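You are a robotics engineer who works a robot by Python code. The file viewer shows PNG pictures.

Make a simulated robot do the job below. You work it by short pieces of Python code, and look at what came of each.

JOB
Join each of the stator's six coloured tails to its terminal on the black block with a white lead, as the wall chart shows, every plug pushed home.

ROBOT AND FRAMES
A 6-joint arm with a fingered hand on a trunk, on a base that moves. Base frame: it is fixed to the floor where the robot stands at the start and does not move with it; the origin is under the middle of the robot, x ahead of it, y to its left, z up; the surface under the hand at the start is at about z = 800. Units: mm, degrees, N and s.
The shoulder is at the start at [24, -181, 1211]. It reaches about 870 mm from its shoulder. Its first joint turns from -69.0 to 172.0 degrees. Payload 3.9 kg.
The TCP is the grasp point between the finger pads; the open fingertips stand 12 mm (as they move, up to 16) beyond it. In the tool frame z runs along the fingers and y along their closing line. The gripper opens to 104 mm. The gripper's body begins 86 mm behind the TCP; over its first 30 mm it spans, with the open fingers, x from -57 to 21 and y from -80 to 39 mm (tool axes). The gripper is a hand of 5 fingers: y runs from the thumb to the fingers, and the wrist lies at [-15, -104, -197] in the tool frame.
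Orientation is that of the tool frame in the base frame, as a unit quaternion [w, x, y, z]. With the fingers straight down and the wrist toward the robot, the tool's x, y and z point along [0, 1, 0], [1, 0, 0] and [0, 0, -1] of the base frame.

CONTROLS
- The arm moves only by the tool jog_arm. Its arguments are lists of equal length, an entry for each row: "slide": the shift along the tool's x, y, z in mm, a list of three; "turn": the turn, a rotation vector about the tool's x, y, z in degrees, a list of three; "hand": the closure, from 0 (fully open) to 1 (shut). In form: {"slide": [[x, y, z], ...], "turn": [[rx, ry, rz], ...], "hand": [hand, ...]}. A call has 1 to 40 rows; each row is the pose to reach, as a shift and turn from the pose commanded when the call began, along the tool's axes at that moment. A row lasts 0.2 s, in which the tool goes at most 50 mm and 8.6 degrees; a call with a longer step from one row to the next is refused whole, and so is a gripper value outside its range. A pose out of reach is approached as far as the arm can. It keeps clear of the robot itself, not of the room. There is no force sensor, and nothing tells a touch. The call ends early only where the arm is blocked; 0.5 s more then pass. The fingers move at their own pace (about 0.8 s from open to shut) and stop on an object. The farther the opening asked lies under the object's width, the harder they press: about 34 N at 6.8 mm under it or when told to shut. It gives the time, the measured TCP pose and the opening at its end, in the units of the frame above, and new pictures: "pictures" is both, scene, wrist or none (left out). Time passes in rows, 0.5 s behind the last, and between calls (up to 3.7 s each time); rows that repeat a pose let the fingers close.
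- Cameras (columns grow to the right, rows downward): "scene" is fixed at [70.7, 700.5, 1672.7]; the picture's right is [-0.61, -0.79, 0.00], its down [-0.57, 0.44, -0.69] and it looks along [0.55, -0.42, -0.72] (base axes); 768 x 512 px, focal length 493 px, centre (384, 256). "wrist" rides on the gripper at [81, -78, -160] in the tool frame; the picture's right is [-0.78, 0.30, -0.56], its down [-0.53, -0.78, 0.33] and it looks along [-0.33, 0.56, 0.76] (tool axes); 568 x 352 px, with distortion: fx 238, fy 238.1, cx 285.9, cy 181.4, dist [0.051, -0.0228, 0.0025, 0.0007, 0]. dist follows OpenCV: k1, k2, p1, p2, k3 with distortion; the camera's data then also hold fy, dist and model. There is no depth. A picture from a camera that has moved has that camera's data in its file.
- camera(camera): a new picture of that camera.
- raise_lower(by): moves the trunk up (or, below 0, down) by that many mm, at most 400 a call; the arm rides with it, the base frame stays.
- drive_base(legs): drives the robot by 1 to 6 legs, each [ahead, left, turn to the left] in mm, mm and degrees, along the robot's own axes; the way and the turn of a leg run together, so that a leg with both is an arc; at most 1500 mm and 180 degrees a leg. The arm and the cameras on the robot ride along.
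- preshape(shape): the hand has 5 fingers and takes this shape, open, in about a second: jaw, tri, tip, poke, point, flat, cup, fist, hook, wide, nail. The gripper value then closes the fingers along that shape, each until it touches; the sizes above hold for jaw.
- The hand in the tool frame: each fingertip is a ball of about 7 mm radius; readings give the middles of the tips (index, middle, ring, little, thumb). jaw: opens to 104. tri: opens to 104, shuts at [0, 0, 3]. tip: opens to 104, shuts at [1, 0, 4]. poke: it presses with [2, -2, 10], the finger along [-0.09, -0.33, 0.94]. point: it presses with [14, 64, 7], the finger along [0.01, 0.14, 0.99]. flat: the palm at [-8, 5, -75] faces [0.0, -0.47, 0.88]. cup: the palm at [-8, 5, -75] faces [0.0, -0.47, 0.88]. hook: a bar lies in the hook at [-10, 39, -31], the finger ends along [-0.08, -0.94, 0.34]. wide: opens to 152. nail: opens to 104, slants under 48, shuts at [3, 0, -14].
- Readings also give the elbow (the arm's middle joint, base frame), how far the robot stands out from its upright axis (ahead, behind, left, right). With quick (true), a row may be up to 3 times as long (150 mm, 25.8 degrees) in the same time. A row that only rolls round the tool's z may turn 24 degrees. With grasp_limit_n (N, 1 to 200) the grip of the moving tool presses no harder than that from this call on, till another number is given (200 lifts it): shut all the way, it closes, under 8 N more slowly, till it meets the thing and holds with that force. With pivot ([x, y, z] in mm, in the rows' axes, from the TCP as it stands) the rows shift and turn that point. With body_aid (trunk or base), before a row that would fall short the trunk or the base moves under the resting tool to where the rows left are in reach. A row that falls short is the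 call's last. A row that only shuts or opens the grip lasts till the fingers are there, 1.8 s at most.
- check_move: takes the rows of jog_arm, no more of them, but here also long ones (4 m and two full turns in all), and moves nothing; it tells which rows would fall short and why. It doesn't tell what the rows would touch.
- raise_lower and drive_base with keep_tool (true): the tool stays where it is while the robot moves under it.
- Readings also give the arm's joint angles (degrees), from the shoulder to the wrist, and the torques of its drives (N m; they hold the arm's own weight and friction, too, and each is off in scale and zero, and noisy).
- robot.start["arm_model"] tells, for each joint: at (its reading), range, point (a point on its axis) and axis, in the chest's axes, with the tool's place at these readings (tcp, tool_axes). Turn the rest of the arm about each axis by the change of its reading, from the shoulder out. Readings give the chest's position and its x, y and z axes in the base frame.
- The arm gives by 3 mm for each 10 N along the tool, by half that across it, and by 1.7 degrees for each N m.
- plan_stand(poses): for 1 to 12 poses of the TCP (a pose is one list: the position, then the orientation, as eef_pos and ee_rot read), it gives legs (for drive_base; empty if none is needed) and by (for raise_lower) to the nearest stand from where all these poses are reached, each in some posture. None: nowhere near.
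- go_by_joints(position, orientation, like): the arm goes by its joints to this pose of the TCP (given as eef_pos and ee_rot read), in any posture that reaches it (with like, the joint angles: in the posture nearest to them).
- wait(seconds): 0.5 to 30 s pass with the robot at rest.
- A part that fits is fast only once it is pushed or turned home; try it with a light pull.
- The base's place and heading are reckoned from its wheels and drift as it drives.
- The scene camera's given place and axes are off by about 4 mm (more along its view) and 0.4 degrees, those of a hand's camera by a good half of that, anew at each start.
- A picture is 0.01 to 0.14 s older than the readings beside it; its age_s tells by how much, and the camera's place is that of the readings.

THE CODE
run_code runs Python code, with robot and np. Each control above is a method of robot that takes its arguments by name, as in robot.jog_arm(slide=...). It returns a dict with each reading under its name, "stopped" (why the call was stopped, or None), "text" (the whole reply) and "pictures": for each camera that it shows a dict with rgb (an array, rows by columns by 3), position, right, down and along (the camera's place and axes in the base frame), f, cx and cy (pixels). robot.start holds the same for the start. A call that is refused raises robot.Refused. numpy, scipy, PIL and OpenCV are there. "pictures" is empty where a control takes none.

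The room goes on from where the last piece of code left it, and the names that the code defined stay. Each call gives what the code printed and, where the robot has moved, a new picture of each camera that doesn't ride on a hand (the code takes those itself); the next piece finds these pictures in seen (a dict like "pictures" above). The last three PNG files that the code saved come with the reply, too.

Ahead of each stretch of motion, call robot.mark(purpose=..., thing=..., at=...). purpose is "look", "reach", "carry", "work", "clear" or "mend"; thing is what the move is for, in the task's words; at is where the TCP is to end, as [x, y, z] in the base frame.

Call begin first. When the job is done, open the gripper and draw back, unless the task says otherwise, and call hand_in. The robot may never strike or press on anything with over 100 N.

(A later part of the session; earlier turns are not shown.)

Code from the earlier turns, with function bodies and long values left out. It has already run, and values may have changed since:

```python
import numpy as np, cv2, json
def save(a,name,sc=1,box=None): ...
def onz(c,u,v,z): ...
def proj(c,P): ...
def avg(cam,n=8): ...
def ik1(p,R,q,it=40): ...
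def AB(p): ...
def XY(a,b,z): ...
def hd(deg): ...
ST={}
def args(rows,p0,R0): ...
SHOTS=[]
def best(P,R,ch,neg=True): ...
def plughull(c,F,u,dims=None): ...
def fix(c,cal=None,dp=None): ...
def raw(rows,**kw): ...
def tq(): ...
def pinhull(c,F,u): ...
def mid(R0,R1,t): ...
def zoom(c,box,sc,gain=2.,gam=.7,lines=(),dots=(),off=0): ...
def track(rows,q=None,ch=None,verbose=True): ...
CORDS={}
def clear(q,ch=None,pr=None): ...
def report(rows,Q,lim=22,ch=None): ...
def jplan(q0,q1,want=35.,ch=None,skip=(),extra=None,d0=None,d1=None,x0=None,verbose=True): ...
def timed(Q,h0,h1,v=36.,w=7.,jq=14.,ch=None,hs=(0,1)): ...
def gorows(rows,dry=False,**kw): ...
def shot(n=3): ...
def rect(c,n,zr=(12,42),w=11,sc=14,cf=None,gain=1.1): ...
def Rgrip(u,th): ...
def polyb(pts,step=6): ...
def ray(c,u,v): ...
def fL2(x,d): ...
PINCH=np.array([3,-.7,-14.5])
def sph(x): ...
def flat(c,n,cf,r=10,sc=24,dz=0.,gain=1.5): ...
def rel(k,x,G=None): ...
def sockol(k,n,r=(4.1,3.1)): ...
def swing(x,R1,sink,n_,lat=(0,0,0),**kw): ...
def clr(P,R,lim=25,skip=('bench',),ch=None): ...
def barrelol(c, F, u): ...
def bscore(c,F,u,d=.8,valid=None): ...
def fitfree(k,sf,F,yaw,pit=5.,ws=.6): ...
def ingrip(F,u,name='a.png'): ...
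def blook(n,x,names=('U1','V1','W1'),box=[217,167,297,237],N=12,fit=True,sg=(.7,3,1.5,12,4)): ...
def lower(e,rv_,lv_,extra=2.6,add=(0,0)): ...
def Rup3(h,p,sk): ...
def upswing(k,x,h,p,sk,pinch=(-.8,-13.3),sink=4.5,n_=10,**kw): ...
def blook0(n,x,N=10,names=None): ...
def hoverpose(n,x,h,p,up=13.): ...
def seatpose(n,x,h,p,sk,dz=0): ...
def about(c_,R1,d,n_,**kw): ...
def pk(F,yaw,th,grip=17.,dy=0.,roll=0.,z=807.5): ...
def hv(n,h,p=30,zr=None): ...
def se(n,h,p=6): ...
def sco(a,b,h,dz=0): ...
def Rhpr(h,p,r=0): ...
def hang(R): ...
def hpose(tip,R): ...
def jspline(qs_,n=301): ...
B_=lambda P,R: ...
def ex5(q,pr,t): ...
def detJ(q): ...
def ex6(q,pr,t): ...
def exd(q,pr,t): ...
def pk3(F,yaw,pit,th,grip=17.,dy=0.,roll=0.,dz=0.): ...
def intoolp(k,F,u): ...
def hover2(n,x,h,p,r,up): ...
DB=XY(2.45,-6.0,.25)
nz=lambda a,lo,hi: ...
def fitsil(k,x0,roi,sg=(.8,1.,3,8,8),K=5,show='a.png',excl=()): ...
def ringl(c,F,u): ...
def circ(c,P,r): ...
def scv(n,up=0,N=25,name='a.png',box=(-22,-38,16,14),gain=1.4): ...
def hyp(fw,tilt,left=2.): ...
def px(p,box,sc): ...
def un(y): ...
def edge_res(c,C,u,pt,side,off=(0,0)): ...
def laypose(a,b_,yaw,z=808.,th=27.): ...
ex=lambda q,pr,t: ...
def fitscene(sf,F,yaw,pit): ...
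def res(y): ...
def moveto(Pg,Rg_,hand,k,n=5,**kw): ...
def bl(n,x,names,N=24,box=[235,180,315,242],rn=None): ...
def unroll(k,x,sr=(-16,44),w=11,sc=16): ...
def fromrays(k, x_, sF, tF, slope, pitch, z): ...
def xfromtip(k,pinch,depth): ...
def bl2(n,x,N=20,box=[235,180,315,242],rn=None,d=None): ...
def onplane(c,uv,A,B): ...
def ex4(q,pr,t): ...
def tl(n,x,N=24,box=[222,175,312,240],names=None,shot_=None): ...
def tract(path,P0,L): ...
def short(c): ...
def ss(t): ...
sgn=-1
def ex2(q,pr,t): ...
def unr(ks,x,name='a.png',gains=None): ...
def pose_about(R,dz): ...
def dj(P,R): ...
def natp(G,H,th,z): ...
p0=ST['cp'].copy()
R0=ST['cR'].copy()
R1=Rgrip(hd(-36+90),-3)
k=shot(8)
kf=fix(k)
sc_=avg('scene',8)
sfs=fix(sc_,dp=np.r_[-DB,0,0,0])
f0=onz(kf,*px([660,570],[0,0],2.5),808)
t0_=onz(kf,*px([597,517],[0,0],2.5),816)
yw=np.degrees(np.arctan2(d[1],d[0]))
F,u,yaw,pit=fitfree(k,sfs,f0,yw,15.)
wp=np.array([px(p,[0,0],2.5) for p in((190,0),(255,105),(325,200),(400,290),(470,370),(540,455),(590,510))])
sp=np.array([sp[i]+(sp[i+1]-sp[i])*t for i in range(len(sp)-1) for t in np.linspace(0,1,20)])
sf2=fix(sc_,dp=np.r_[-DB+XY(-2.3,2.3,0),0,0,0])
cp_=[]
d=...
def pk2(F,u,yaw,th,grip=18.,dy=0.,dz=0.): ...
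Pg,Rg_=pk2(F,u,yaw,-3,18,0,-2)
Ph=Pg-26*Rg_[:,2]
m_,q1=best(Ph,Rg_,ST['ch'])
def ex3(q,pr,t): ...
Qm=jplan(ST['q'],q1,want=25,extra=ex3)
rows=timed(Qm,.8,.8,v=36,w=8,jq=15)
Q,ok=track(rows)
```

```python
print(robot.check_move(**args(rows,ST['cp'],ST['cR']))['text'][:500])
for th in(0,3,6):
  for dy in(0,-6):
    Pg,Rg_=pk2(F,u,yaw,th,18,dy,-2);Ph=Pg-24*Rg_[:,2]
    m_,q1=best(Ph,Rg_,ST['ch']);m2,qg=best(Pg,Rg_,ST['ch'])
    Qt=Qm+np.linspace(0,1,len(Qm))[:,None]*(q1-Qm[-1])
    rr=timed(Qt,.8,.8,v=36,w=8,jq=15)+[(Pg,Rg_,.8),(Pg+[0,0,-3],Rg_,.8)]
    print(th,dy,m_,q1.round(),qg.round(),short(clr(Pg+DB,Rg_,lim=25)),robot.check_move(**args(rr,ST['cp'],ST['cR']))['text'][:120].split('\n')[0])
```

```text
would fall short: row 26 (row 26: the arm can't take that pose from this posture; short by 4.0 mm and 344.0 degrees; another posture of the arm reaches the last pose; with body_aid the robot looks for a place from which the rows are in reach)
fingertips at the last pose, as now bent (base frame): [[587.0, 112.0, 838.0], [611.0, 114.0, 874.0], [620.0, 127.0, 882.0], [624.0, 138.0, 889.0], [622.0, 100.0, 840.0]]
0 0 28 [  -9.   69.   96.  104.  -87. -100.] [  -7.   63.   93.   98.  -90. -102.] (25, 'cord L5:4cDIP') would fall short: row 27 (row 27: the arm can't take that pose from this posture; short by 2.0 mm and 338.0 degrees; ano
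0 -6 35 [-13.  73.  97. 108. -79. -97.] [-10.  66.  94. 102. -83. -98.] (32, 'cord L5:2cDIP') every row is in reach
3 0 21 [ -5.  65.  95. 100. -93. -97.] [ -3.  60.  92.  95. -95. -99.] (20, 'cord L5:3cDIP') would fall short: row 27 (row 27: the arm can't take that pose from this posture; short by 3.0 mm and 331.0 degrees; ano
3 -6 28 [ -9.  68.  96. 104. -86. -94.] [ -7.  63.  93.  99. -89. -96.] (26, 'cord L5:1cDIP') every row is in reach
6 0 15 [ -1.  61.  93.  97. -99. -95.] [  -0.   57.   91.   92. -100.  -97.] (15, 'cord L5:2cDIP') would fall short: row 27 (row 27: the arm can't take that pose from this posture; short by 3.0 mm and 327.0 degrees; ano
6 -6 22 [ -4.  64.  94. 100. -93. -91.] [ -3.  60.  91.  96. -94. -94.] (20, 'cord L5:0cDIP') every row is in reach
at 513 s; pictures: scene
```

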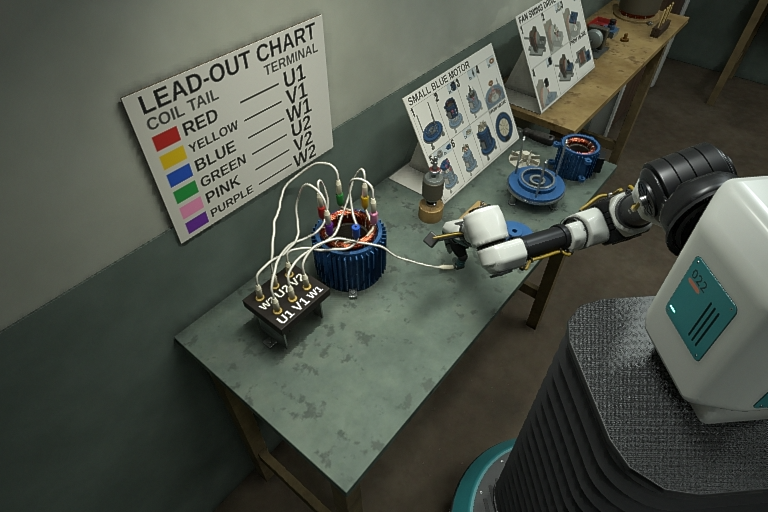

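```python
ZR=1.1
xg=np.array([-1.,-13.,18,17,-3.])
for h in(-45,-35,-25,-15,-5,5):
    P,R=hover2('blue',xg,h,34,-8,6);print('hover',h,dj(P-DB,R),short(clr(P,R,lim=18,skip=('cord L5','blue'))))
    P,R=seatpose('blue',xg,h,21,-4,0);print('   seat',h,dj(P-DB,R),short(clr(P,R,lim=18,skip=('cord L5','blue'))))
Pg,Rg_=pk2(F,u,yaw,-1,18,-5.5,-2);Ph=Pg-24*Rg_[:,2]
m_,q1=best(Ph,Rg_,ST['ch'])
Qm=jplan(ST['q'],q1,want=25,extra=ex3)
rows=timed(Qm,.8,.8,v=36,w=8,jq=15)
Q,ok=track(rows);report([(p+DB,R,h) for p,R,h in rows],Q,lim=28);print(robot.check_move(**args(rows,ST['cp'],ST['cR']))['text'][:60],max(detJ(q) for q in Q))
```

```text
hover -45 (29, -0.88) (30, 'plug purple:8iDIP cord W2:9cPIP')
   seat -45 (16, -0.89) (18, 'plug purple:14iDIP')
hover -35 (29, -0.73) (29, 'plug purple:12iDIP plug pink:14tIP cord W2:15cPIP cord V2:17tIP')
   seat -35 (19, -0.7) (21, 'plug purple:18iDIP')
hover -25 (25, -0.59) (25, 'plug purple:17iDIP plug pink:10tIP cord V2:14tIP')
   seat -25 (25, -0.54) (27, 'plug pink:16tIP')
hover -15 (22, -0.46) (22, 'plug pink:9tIP cord V2:12tIP')
   seat -15 (24, -0.41) (24, 'pink:15tIP plug pink:10tIP')
hover -5 (20, -0.33) (20, 'plug pink:8tprox cord V2:11tprox')
   seat -5 (23, -0.29) (23, 'pink:12tIP plug pink:6tIP')
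hover 5 (21, -0.19) (21, 'plug pink:5tprox cord V2:7tprox')
   seat 5 (21, -0.15) (19, 'pink:11tIP plug pink:4tIP cord V2:15tprox')
via [-3. 16. 15. -2. -4.  1.  6.  9. 17. -2. -1. -1.] cost 1.1
rows 28 err 0 maxstep 10.2 margin 9.0 body 35.7 0 min|q6| 77.0 minq4 97.0 end [-14.5  74.   97.5 109.7 -77.5 -99. ]
  near: {'cord L5': (22, 'itip', 27), 'bench': (26, 'itip', 27)}
every row is in reach
fingertips at the last pose, as now be -0.13838335644218702
at 513 s; pictures: scene
```

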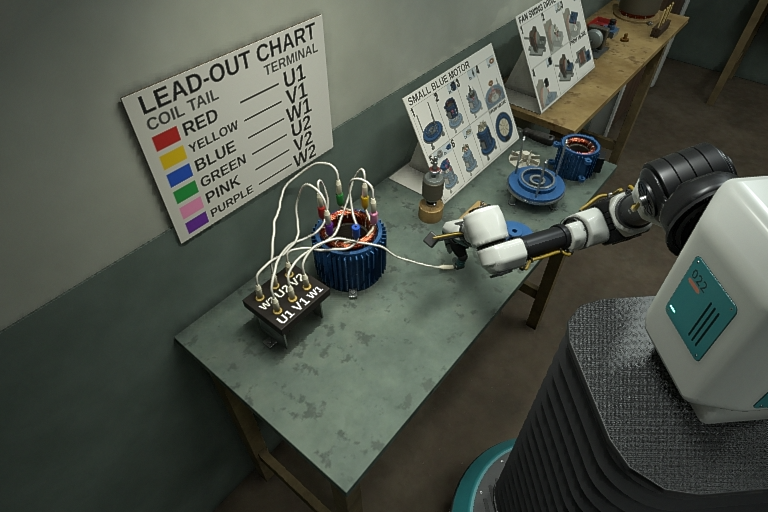

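```python
robot.mark(purpose='reach',thing='free plug of the last white lead, tip first',at=[float(v) for v in Pg])
gorows(rows)
k=shot(8);kf=fix(k)
F2,u2,yaw2,pit2=fitfree(k,sfs,F,yaw,pit)
save(np.hstack([zoom(k,[215,160,335,260],8,gain=1.3,lines=[plughull(kf,F,u),pinhull(kf,F,u)]),zoom(k,[215,160,335,260],8,gain=1.3,lines=[plughull(kf,F2,u2),pinhull(kf,F2,u2)])]),'a.png')
sc2=avg('scene',6);save(zoom(sc2,[340,150,560,340],6,gain=1.2),'s.png')
```

```text
rows 28 err 0 maxstep 10.2 margin 9.0 body 35.7 0 min|q6| 77.0 minq4 97.0 end [-14.5  74.   97.5 109.7 -77.5 -99. ]
  near: {'cord L5': (19, 'ttip', 27), 'bench': (26, 'itip', 27)}
t 518.7 stopped None pos [606.8, 111.4, 822.7] AB [616.3 -29.  822.7] gap 21.0 tips [3.1, 17.9, -13.1] [1.4, -17.9, -15.6] 
  q [-16.9, 76.6, 0.0, 99.1, 111.6, -74.6, -99.0] tq [4.82, 14.76, 0.66, 1.13, 0.11, 0.0, -0.03] chest [76.3, 87.5, 1239.0]
  miss [-0.1  0.1  0.9] [-0.2 -0.1  0. ]
F [601.6 -46.5 807.1] yaw -125.5 pitch 15.0 scene shift [0.1 2.4] 92.2
at 519 s; pictures: scene, a.png, s.png
```

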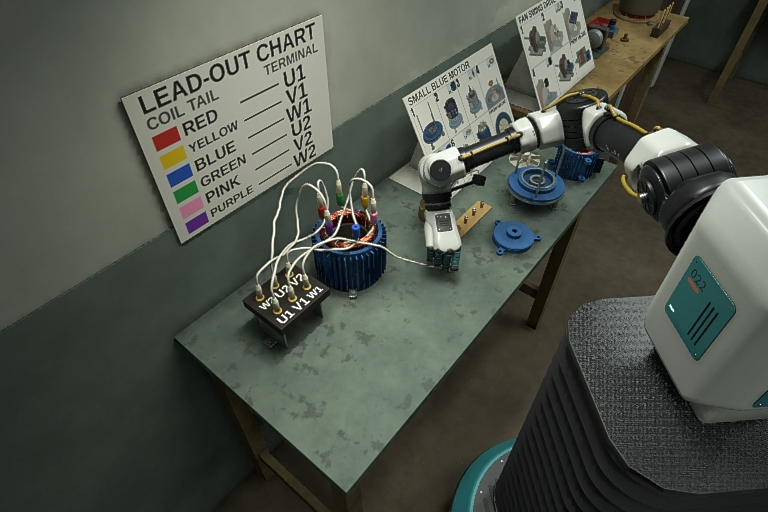

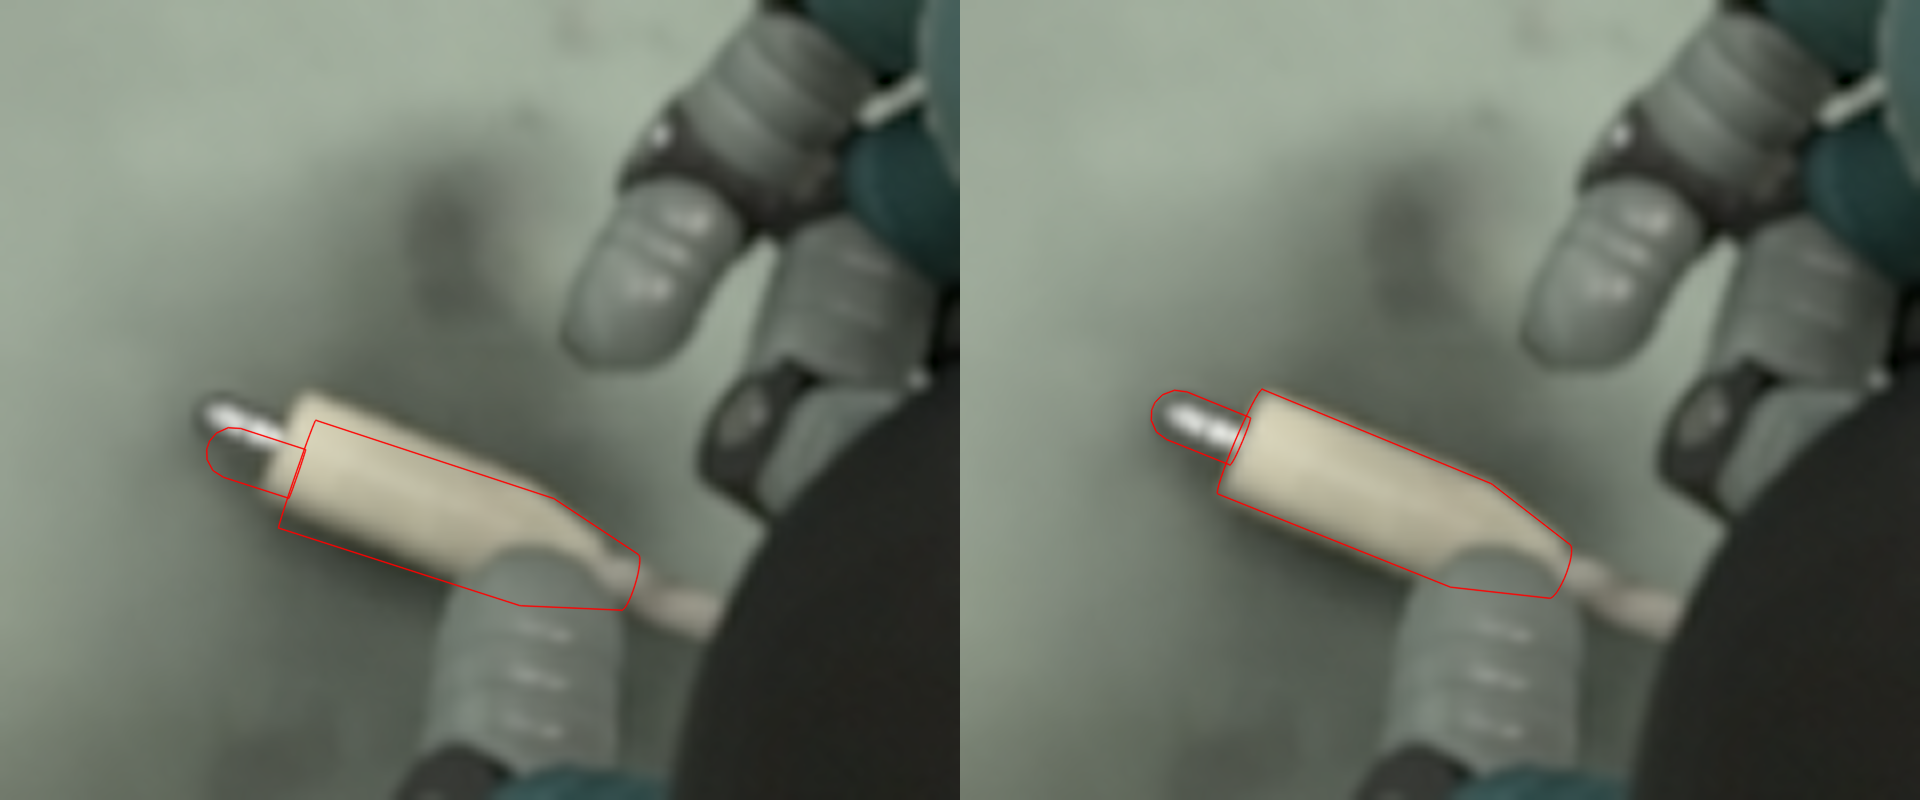

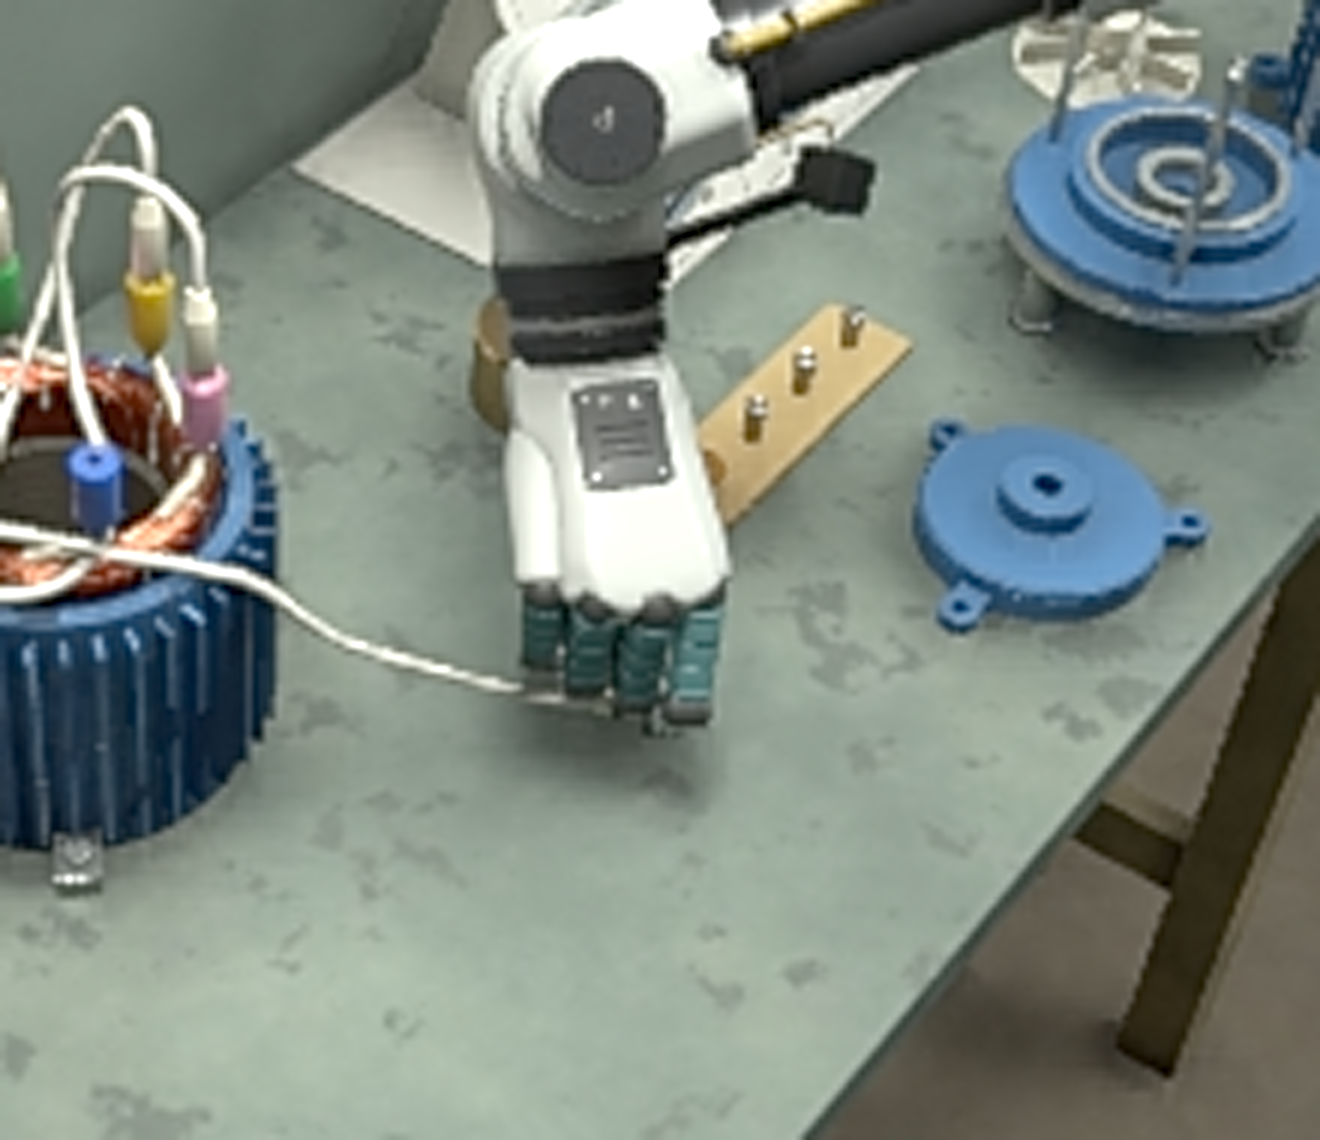

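```python
F,u,yaw,pit=F2,u2,yaw2,pit2
Pg,Rg_=pk2(F,u,yaw,0,18.5,-3,-.8)
moveto(Pg,Rg_,.8,k)
k=ingrip(F,u)
```

```text
rows 5 err 0 maxstep 4.5 margin 31.0 body 62.4 4 min|q6| 79.0 minq4 95.0 end [-10.1  65.4  94.6 101.8 -83.6 -98.5]
  near: {'bench': (0, 'itip', 4), 'cord L5': (6, 'cDIP', 4)}
t 520.0 stopped None pos [604.2, 109.4, 795.5] AB [613.3 -30.4 795.5] gap 21.0 tips [3.1, 17.9, -13.1] [1.4, -17.9, -15.6] 
  q [-12.1, 67.6, 0.0, 95.7, 103.8, -81.3, -98.7] tq [5.17, 14.97, 0.75, 2.26, 0.11, 0.03, 0.04] chest [76.3, 87.5, 1239.0]
  miss [-0.7 -1.5 -0.4] [ 0.  -0.  -0.1]
F [-0.1 -0.4 -1.5]
axis at x=3 [  3.   -0.  -15.7] grip 16.7 pitch 14.9 skew -3.1
at 520 s; pictures: scene, a.png
```

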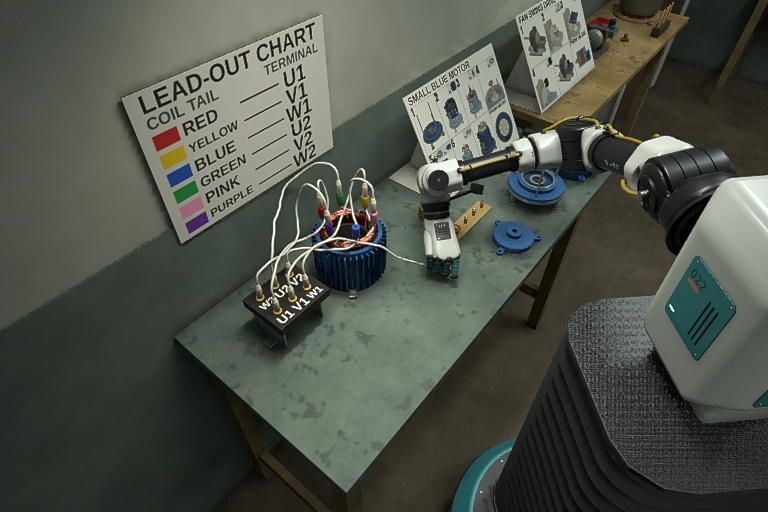

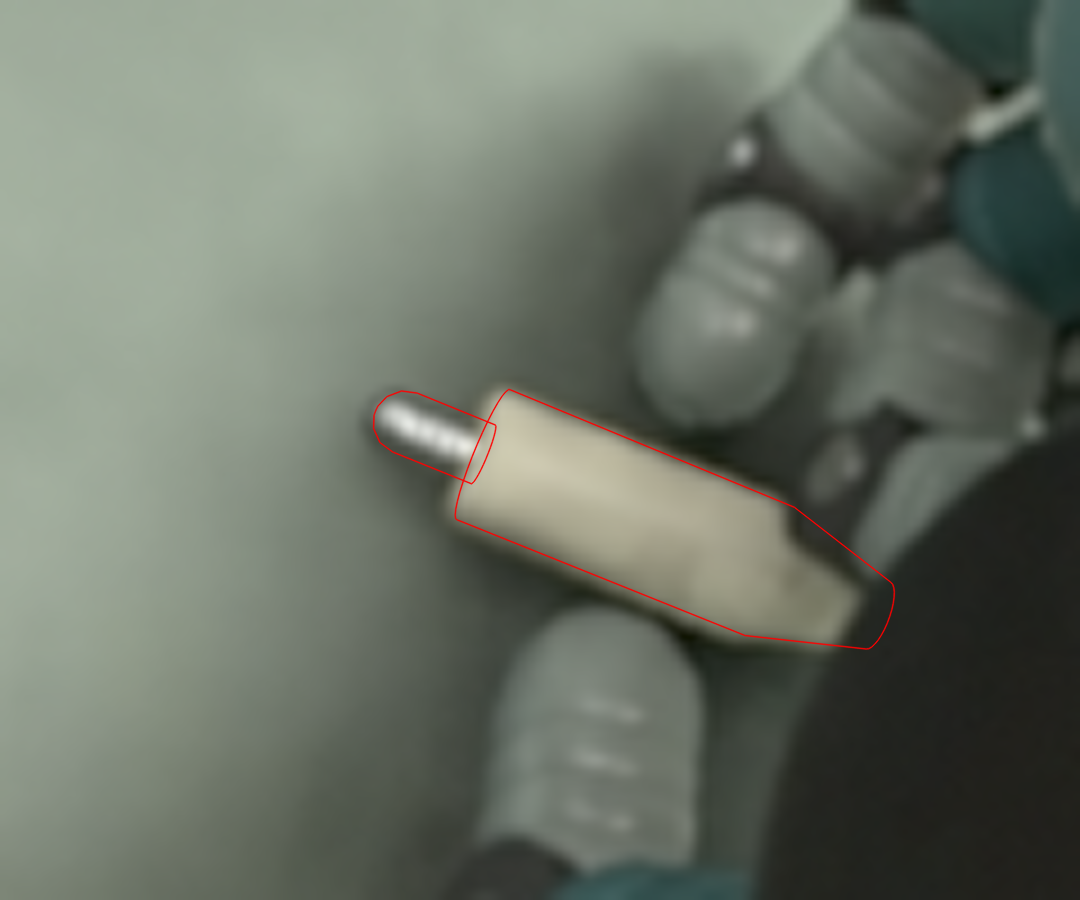

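```python
p0=ST['cp']-1.0*hd(yaw)+[0,0,.8]
raw([(p0,None,.84),(p0,None,1.)],grasp_limit_n=5)
k_pick=ingrip(F,u);print(k_pick['tips'])
x=np.array([-.8,-14.3,18.,15.,-2.])
unr([SHOTS[205],k_pick],x,name='b.png',gains=[.9,1.2])
```

```text
t 521.3 stopped None pos [605.6, 110.5, 796.6] AB [614.9 -29.6 796.6] gap 8.2 tips [3.6, 9.8, -14.3] [3.1, -13.2, -15.5] 
  q [-12.0, 67.6, 0.0, 95.8, 103.7, -81.4, -98.6] tq [4.44, 14.93, 0.57, 2.09, 0.15, 0.03, -0.04] chest [76.3, 87.5, 1239.0]
  miss [ 0.3 -1.3 -0.1] [ 0.1 -0.1  0.1]
axis at x=3 [  3.    0.8 -14.7] grip 19.1 pitch 14.8 skew -2.9
[[3.6, 9.8, -14.3], [-8.9, -4.5, -50.4], [-25.3, -6.9, -58.5], [-35.6, -7.7, -65.0], [3.1, -13.2, -15.5]]
view angle 6.770898695199332
at 521 s; pictures: scene, a.png, b.png
```

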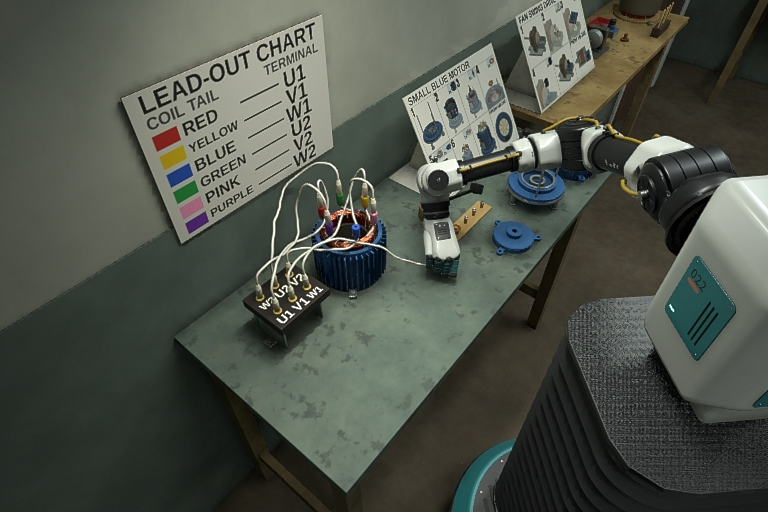

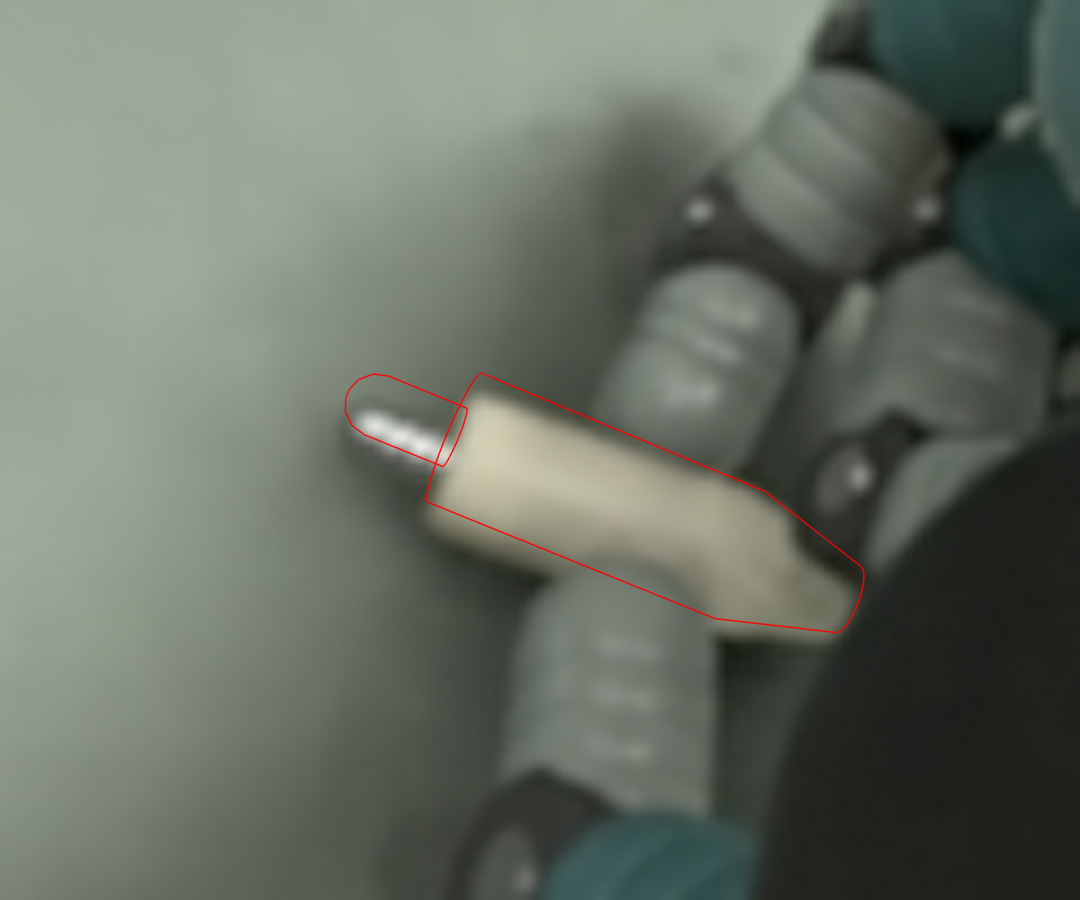

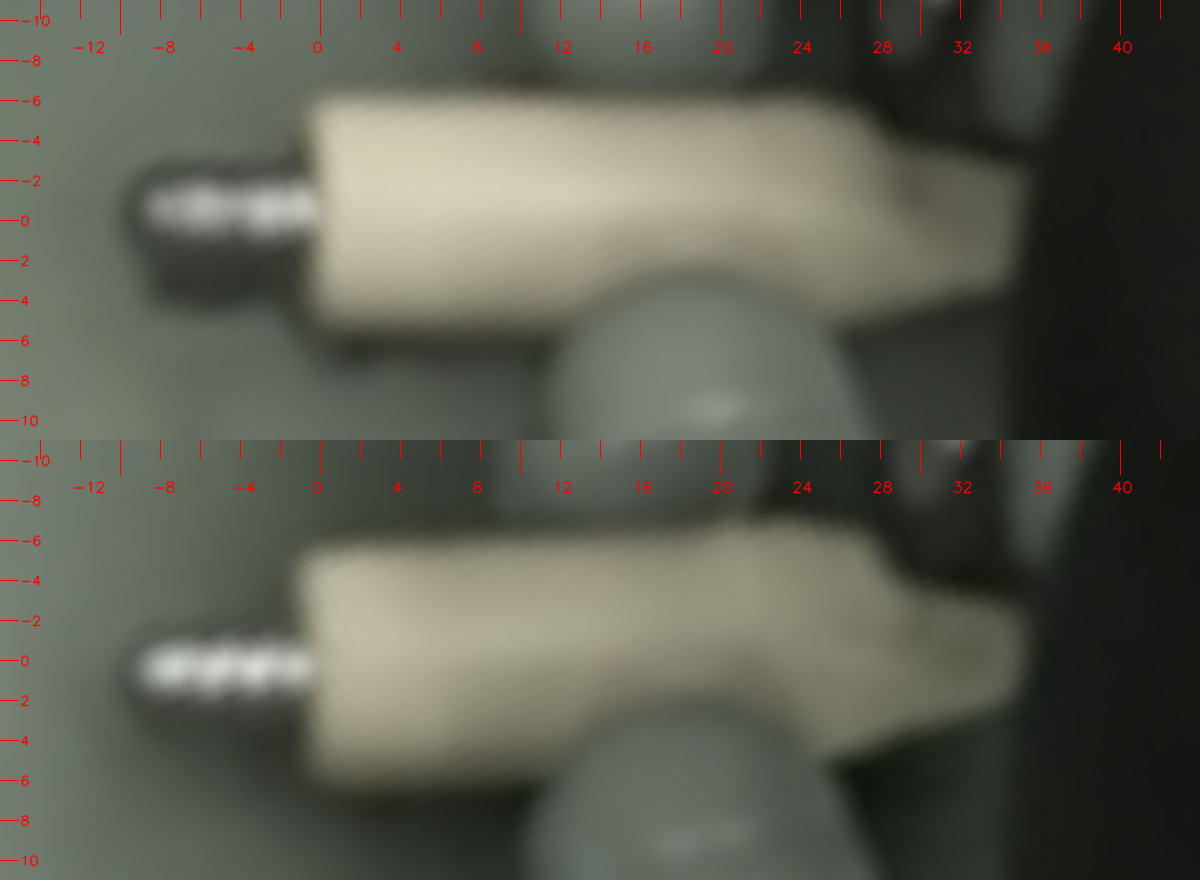

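```python
L5old=CORDS.pop('L5');ZR=1.1
x=np.array([-1.2,-13.6,18.2,15.,-1.5])
hB=-30
Pw,Rw=hover2('blue',x,hB,34,-9,9)
print(short(clr(Pw,Rw,lim=20)))
Pw_=Pw-DB-5*hd(hB+20)
m_,q1=best(Pw_,Rw,ST['ch'])
Pa=Pw_-45*hd(hB+20)+[0,0,6];m2,qa=best(Pa,Rw,ST['ch']);print(short(clr(Pa+DB,Rw,lim=25)))
p0=ST['cp'].copy();R0=ST['cR'].copy()
Pl=p0+XY(3,8,32);Rl=Rgrip(hd(yaw-3-3),3);ql=ik1(ST['ch'][1].T@(Pl-ST['ch'][0]),ST['ch'][1].T@Rl,ST['q'],50)[0];print(ql,qa,q1)
def ex2(q,pr,t):
    return [150*max(0,.12-sgn*detJ(q))]
Qm=jplan(ql,qa,want=35,extra=ex2,d0=[0,.2,1.],skip=())
Q=jspline([ST['q'],ql]+[Qm[i] for i in(40,80,120,160)]+[qa,q1])
rows=[(p0,R0,1.)]+timed(Q,1.,1.,v=26,w=6.5)
Qq,ok=track(rows);print(robot.check_move(**args(rows,ST['cp'],ST['cR']))['text'][:100])
for r_,q in zip(rows,Qq):print(AB(r_[0]+r_[1]@np.array([3,0,-14.])).round(),AB(-r_[1][:,0]).round(1),round(detJ(q),2),{k_:(round(v[0]),v[1]) for k_,v in clear(q,None,(r_[0]+DB,r_[1])).items() if v[0]<25})
```

```text
(27, 'plug purple:13iDIP plug pink:11tIP cord W2:18cPIP cord V2:14tIP')
(19, '')
[ -8.3  68.8  97.  104.9 -84.8 -90.9] [ 16.9   9.5 123.7 -18.  -86.6 -49.9] [ 18.2  18.3 117.2 -10.8 -82.6 -44.6]
via [ -2.  14.  20.  -1. -18.   3.  -6.   2.  21.  -0. -14.   2.] cost 5.5
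rows 25 err 0 maxstep 8.0 margin 15.0 body 16.4 21 min|q6| 82.0 minq4 95.0 end [ 18.2  18.3 117.2 -10.8 -82.6 -44.6]
every row is in reach
fingertips at the last pose, as now bent (base frame): [[695.0, 312.0, 1021.0]
[613. -31. 811.] [0.6 0.8 0. ] -0.56 {'bench': (1, 'itip')}
[612. -31. 819.] [ 0.6  0.8 -0. ] -0.51 {'bench': (9, 'itip')}
[615. -26. 833.] [ 0.7  0.7 -0. ] -0.51 {'bench': (23, 'tIP')}
[616. -20. 847.] [ 0.6  0.8 -0.1] -0.48 {}
[617. -15. 851.] [ 0.6  0.8 -0.1] -0.46 {}
[621. -10. 855.] [ 0.6  0.8 -0.1] -0.43 {}
[625.  -2. 862.] [ 0.5  0.8 -0. ] -0.4 {}
[631.   9. 871.] [0.5 0.8 0. ] -0.37 {}
[638.  24. 880.] [0.6 0.8 0.1] -0.35 {}
[644.  41. 889.] [0.6 0.8 0.1] -0.34 {}
[649.  56. 899.] [0.6 0.8 0.2] -0.34 {}
[655.  69. 910.] [0.6 0.7 0.3] -0.34 {}
[660.  81. 922.] [0.7 0.6 0.4] -0.34 {}
[664.  92. 933.] [0.7 0.6 0.5] -0.34 {}
[669. 101. 945.] [0.7 0.5 0.5] -0.36 {}
[674. 109. 956.] [0.7 0.4 0.6] -0.38 {}
[678. 117. 968.] [0.7 0.3 0.7] -0.4 {}
[683. 124. 979.] [0.7 0.2 0.7] -0.43 {}
[687. 130. 991.] [0.7 0.1 0.7] -0.46 {}
[ 690.  136. 1003.] [0.6 0.  0.8] -0.49 {}
[ 693.  142. 1016.] [ 0.6 -0.1  0.8] -0.53 {}
[ 705.  147. 1028.] [ 0.5 -0.2  0.8] -0.59 {}
[ 728.  145. 1026.] [ 0.5 -0.2  0.8] -0.63 {}
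[ 741.  140. 1022.] [ 0.6 -0.1  0.8] -0.65 {'plug purple': (22, 'iDIP'), 'plug pink': (17, 'tIP'), 'cord V2': (21, 'tIP')}
[ 745.  139. 1021.] [ 0.6 -0.1  0.8] -0.65 {'plug purple': (18, 'iDIP'), 'plug pink': (13, 'tIP'), 'cord W2': (23, 'cPIP'), 'cord V2': (17, 'tIP')}
at 521 s; pictures: scene
```

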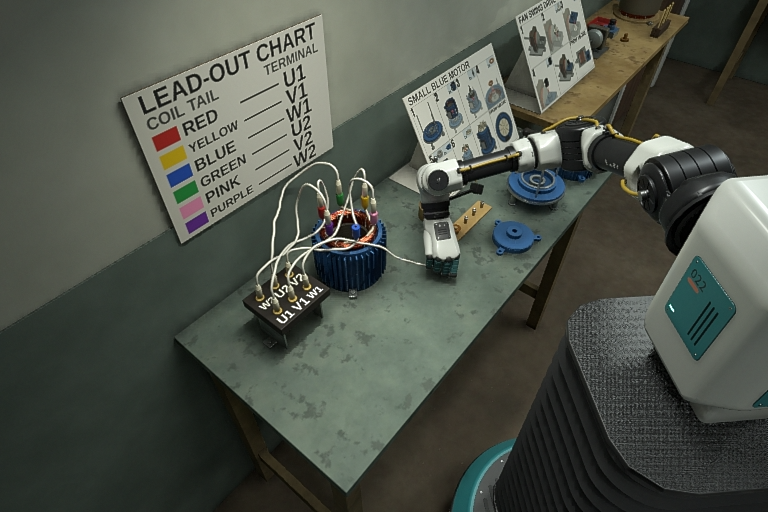

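```python
Pw_=Pw-DB-14*hd(hB+20)+[0,0,2]
m_,q1=best(Pw_,Rw,ST['ch'])
Pa=Pw_-38*hd(hB+25)+[0,0,4];m2,qa=best(Pa,Rw,ST['ch'])
W1t=XY(763,262,937)
def ex2(q,pr,t):
    g=AB(pr[0]+pr[1]@np.array([3,0,-14.]))
    return [150*max(0,.14-sgn*detJ(q)),.25*max(0,min(1010,850+1.35*(g[1]+20))-g[2]),.25*max(0,g[0]-(625+max(0,g[2]-960)*.9))]
Qm=jplan(ql,qa,want=35,extra=ex2,d0=[0,.2,1.],skip=())
Q=jspline([ST['q'],ql]+[Qm[i] for i in(40,80,120,160)]+[qa,q1])
rows=[(p0,R0,1.)]+timed(Q,1.,1.,v=26,w=6.5)
Qq,ok=track(rows);print(robot.check_move(**args(rows,ST['cp'],ST['cR']))['text'][:100])
for r_,q in zip(rows,Qq):print(AB(r_[0]+r_[1]@np.array([3,0,-14.])).round(),AB(-r_[1][:,0]).round(1),round(detJ(q),2),{k_:(round(v[0]),v[1]) for k_,v in clear(q,None,(r_[0]+DB,r_[1])).items() if v[0]<25})
```

```text
via [ -6.  23.   8.  24.  -3.  13.  -3.  20.  42.  15. -46.  22.] cost 11.0
rows 24 err 0 maxstep 9.0 margin 7.0 body 16.5 20 min|q6| 82.0 minq4 95.0 end [ 18.   16.8 118.7 -12.  -83.6 -45.4]
every row is in reach
fingertips at the last pose, as now bent (base frame): [[686.0, 311.0, 1023.0]
[613. -31. 811.] [0.6 0.8 0. ] -0.56 {'bench': (1, 'itip')}
[612. -31. 819.] [ 0.6  0.8 -0. ] -0.52 {'bench': (9, 'itip')}
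[616. -26. 833.] [ 0.7  0.8 -0. ] -0.51 {'bench': (23, 'itip')}
[615. -18. 852.] [ 0.7  0.7 -0.1] -0.47 {}
[612. -13. 864.] [ 0.6  0.8 -0.1] -0.42 {}
[611.  -6. 876.] [ 0.6  0.8 -0.1] -0.37 {}
[611.   3. 888.] [ 0.6  0.8 -0.1] -0.32 {}
[612.  14. 902.] [ 0.7  0.8 -0.1] -0.28 {}
[616.  26. 916.] [0.7 0.7 0. ] -0.25 {}
[620.  38. 929.] [0.7 0.7 0.1] -0.23 {}
[624.  50. 943.] [0.7 0.7 0.2] -0.2 {}
[629.  59. 957.] [0.7 0.6 0.3] -0.19 {}
[633.  68. 970.] [0.8 0.5 0.4] -0.18 {}
[637.  75. 983.] [0.8 0.5 0.4] -0.18 {}
[642.  83. 994.] [0.8 0.4 0.5] -0.18 {}
[ 649.   91. 1002.] [0.8 0.3 0.6] -0.21 {}
[ 656.   99. 1009.] [0.7 0.2 0.6] -0.24 {}
[ 664.  108. 1014.] [0.7 0.1 0.7] -0.29 {}
[ 673.  117. 1019.] [0.7 0.  0.7] -0.35 {}
[ 682.  128. 1023.] [ 0.6 -0.1  0.8] -0.43 {}
[ 695.  141. 1027.] [ 0.6 -0.1  0.8] -0.54 {}
[ 718.  146. 1026.] [ 0.5 -0.1  0.8] -0.62 {}
[ 732.  142. 1024.] [ 0.6 -0.1  0.8] -0.63 {'plug pink': (24, 'tIP')}
[ 737.  140. 1023.] [ 0.6 -0.1  0.8] -0.64 {'plug pink': (19, 'tIP'), 'cord V2': (23, 'tIP')}
at 521 s; pictures: scene
```

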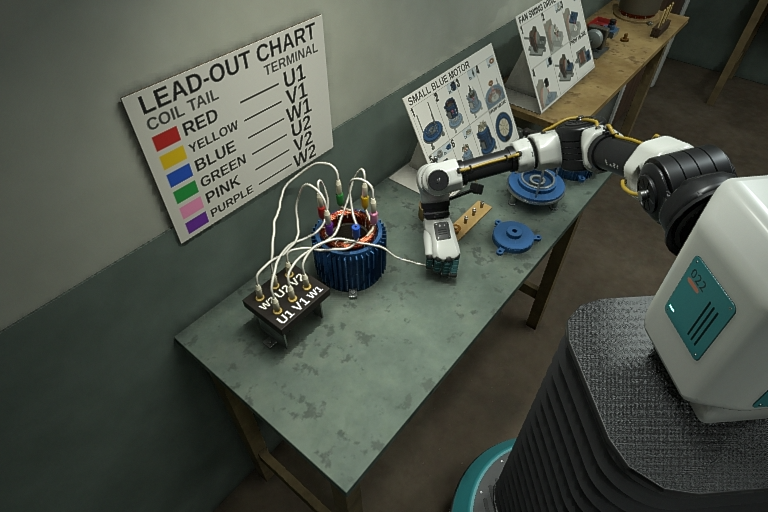

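```python
robot.mark(purpose='carry',thing='free plug of the last white lead to the blue tail',at=[float(v) for v in Pw-DB])
gorows(rows,grasp_limit_n=15)
ST['t0']=tq()
k=tl('blue',x)
sc_=avg('scene',6);save(zoom(sc_,[240,130,480,330],6,gain=1.2),'s.png')
```

```text
rows 24 err 0 maxstep 9.0 margin 7.0 body 16.5 20 min|q6| 82.0 minq4 95.0 end [ 18.   16.8 118.7 -12.  -83.6 -45.4]
  near: {'bench': (1, 'itip', 0), 'plug pink': (26, 'tIP', 23), 'cord V2': (29, 'tIP', 23)}
t 526.5 stopped None pos [697.9, 299.6, 1019.3] AB [ 747.6  133.6 1019.3] gap 5.2 tips [3.9, 8.5, -12.9] [4.9, -10.7, -16.3] 
  q [17.6, 16.9, 0.0, 119.8, -12.3, -84.1, -45.5] tq [9.94, 6.33, 0.66, 5.47, -0.68, 1.13, 0.07] chest [74.7, 88.1, 1238.0]
  miss [-0.5 -0.5  1.6] [ 0.1 -0.3 -0.1]
reg [ 2.4 -7.   0.8] [ 0.2 -0.2  0.5  7.3]
# 230 axis at x=3 [ 3.  -0.6 -6.7] tips [3.9, 8.5, -12.9] [4.9, -10.7, -16.3] pinch h 36.6 rigid-cmd [-1.7 -0.5  1.1]
tip-lip ray,left,z [-14.3   2.   13.2] slope 0.36 | if on the lip: ray 29.9 left 2.5
at 527 s; pictures: scene, a.png, b.png, s.png
```

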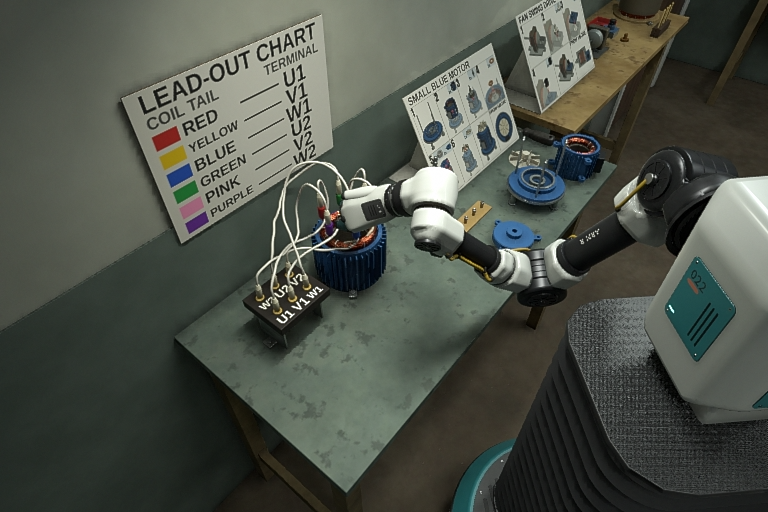

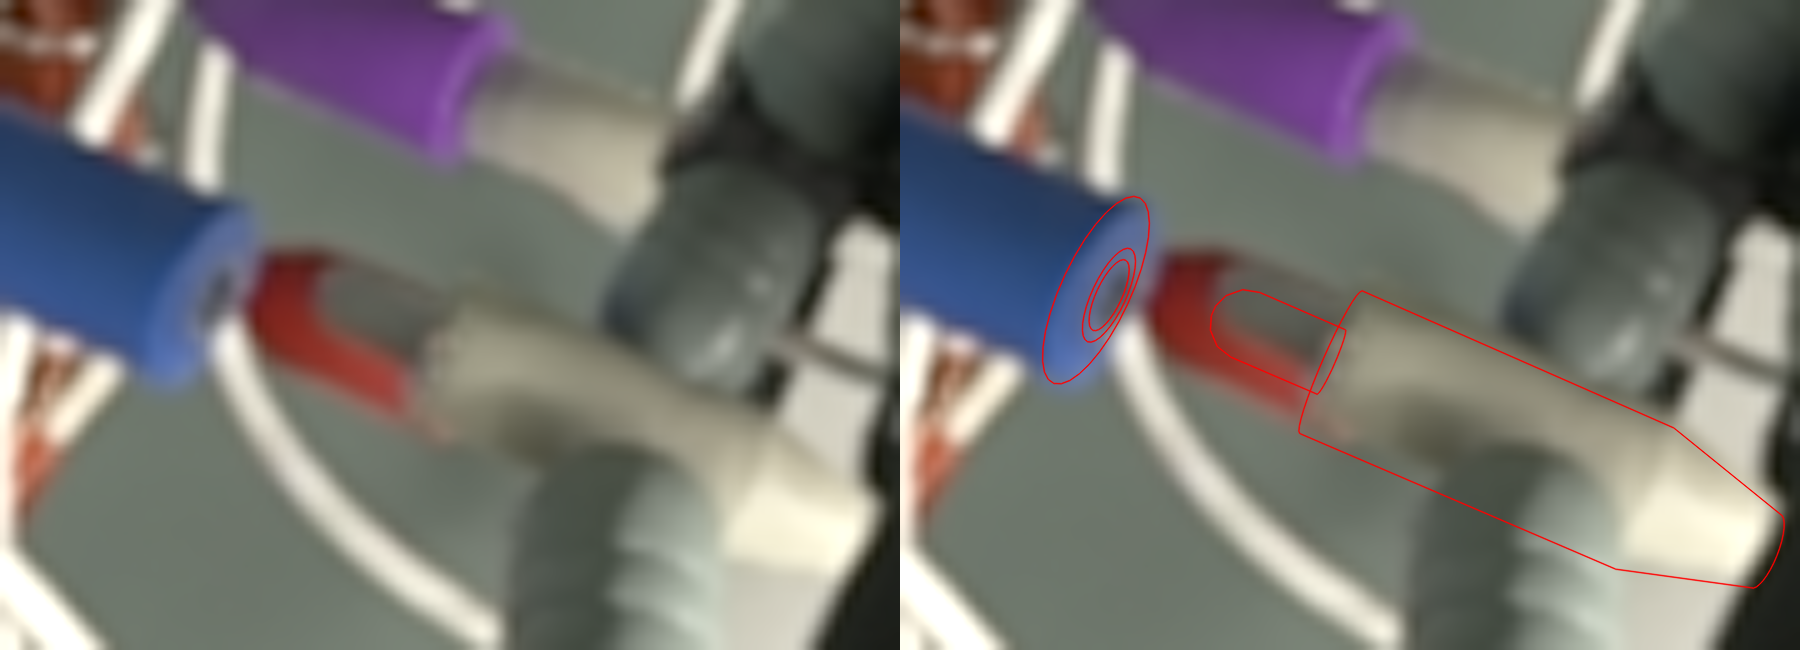

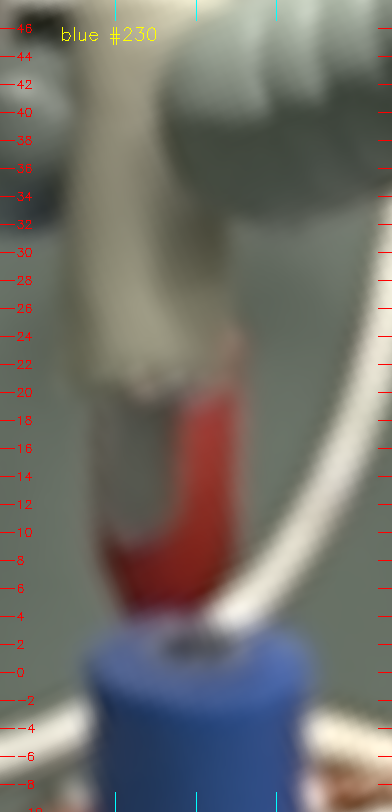

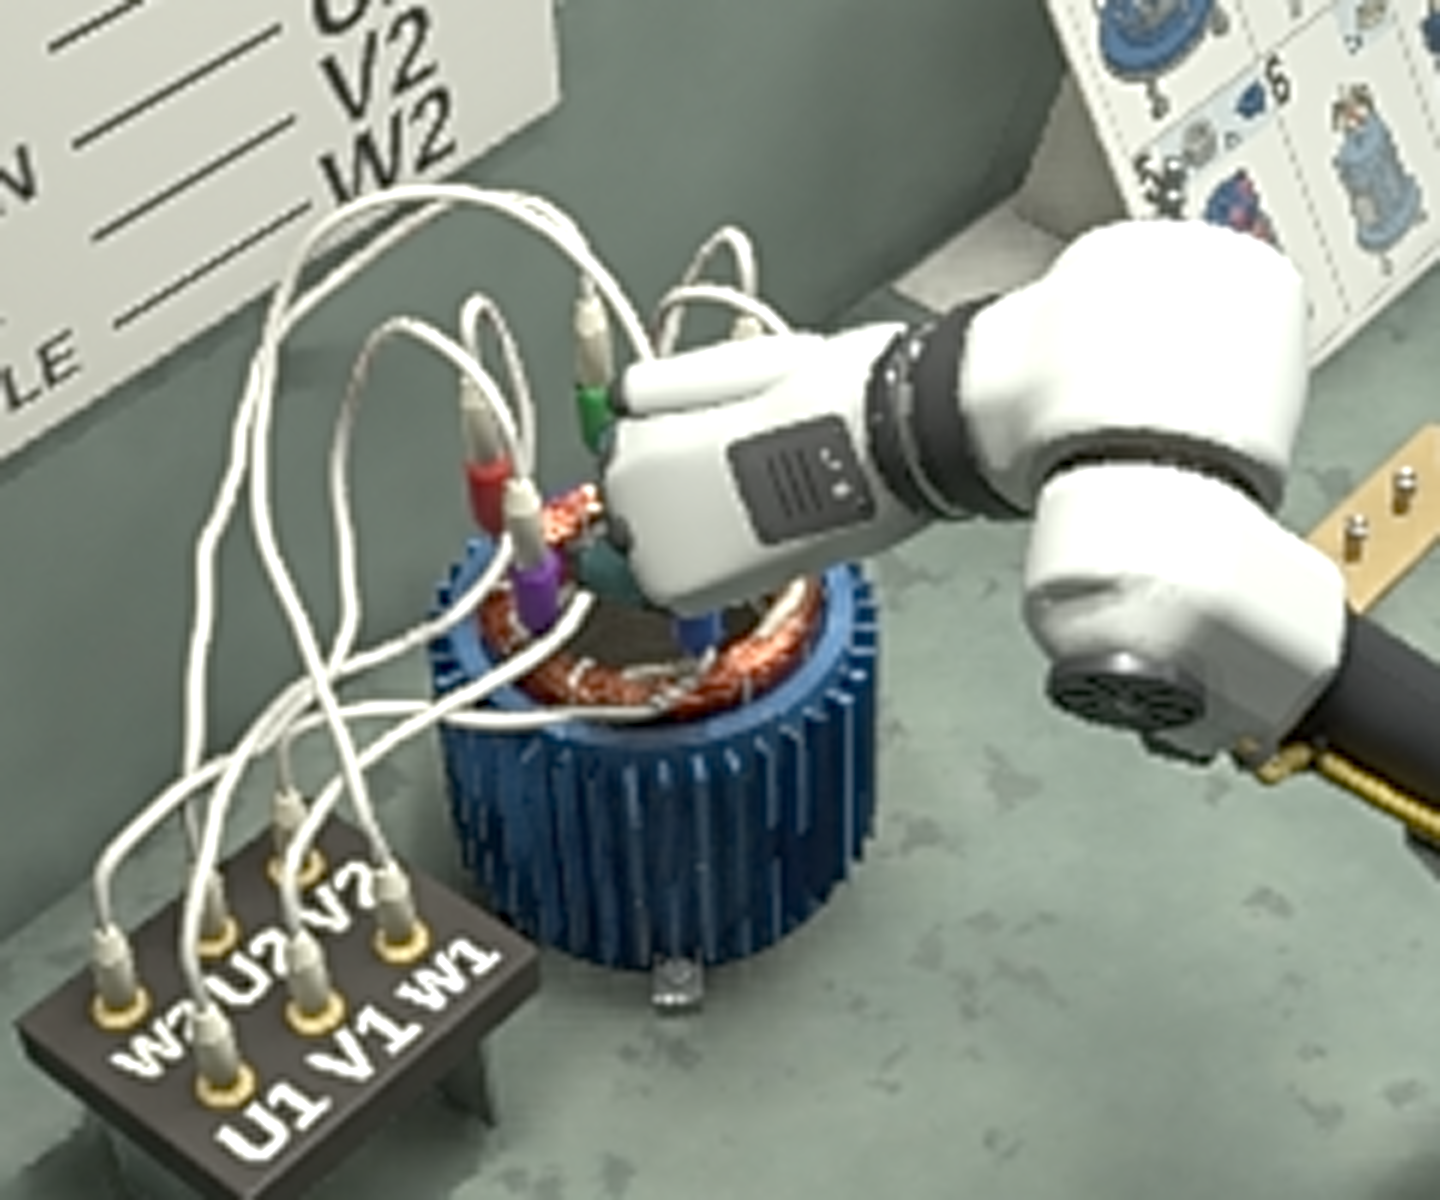

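```python
unr([k_pick,k,SHOTS[207]],x,gains=[1.2,1.2,1.4])
for i in (193,194,195):print(i,SHOTS[i]['tips'][0],SHOTS[i]['tips'][4])
save(np.hstack([rect(SHOTS[i],'pink',zr=(-6,18),w=10,sc=22,cf=SHOTS[i]['kr'],gain=1.3) for i in (194,195)]+[rect(k,'blue',zr=(-6,18),w=10,sc=22,cf=k['kr'],gain=1.3)]),'b.png')
```

```text
view angle 6.416452697538919
193 [4.2, 9.2, -14.0] [3.5, -10.6, -16.6]
194 [4.2, 9.2, -14.0] [3.5, -10.6, -16.6]
195 [4.2, 9.2, -14.0] [3.8, -11.5, -15.8]
at 527 s; pictures: a.png, b.png
```

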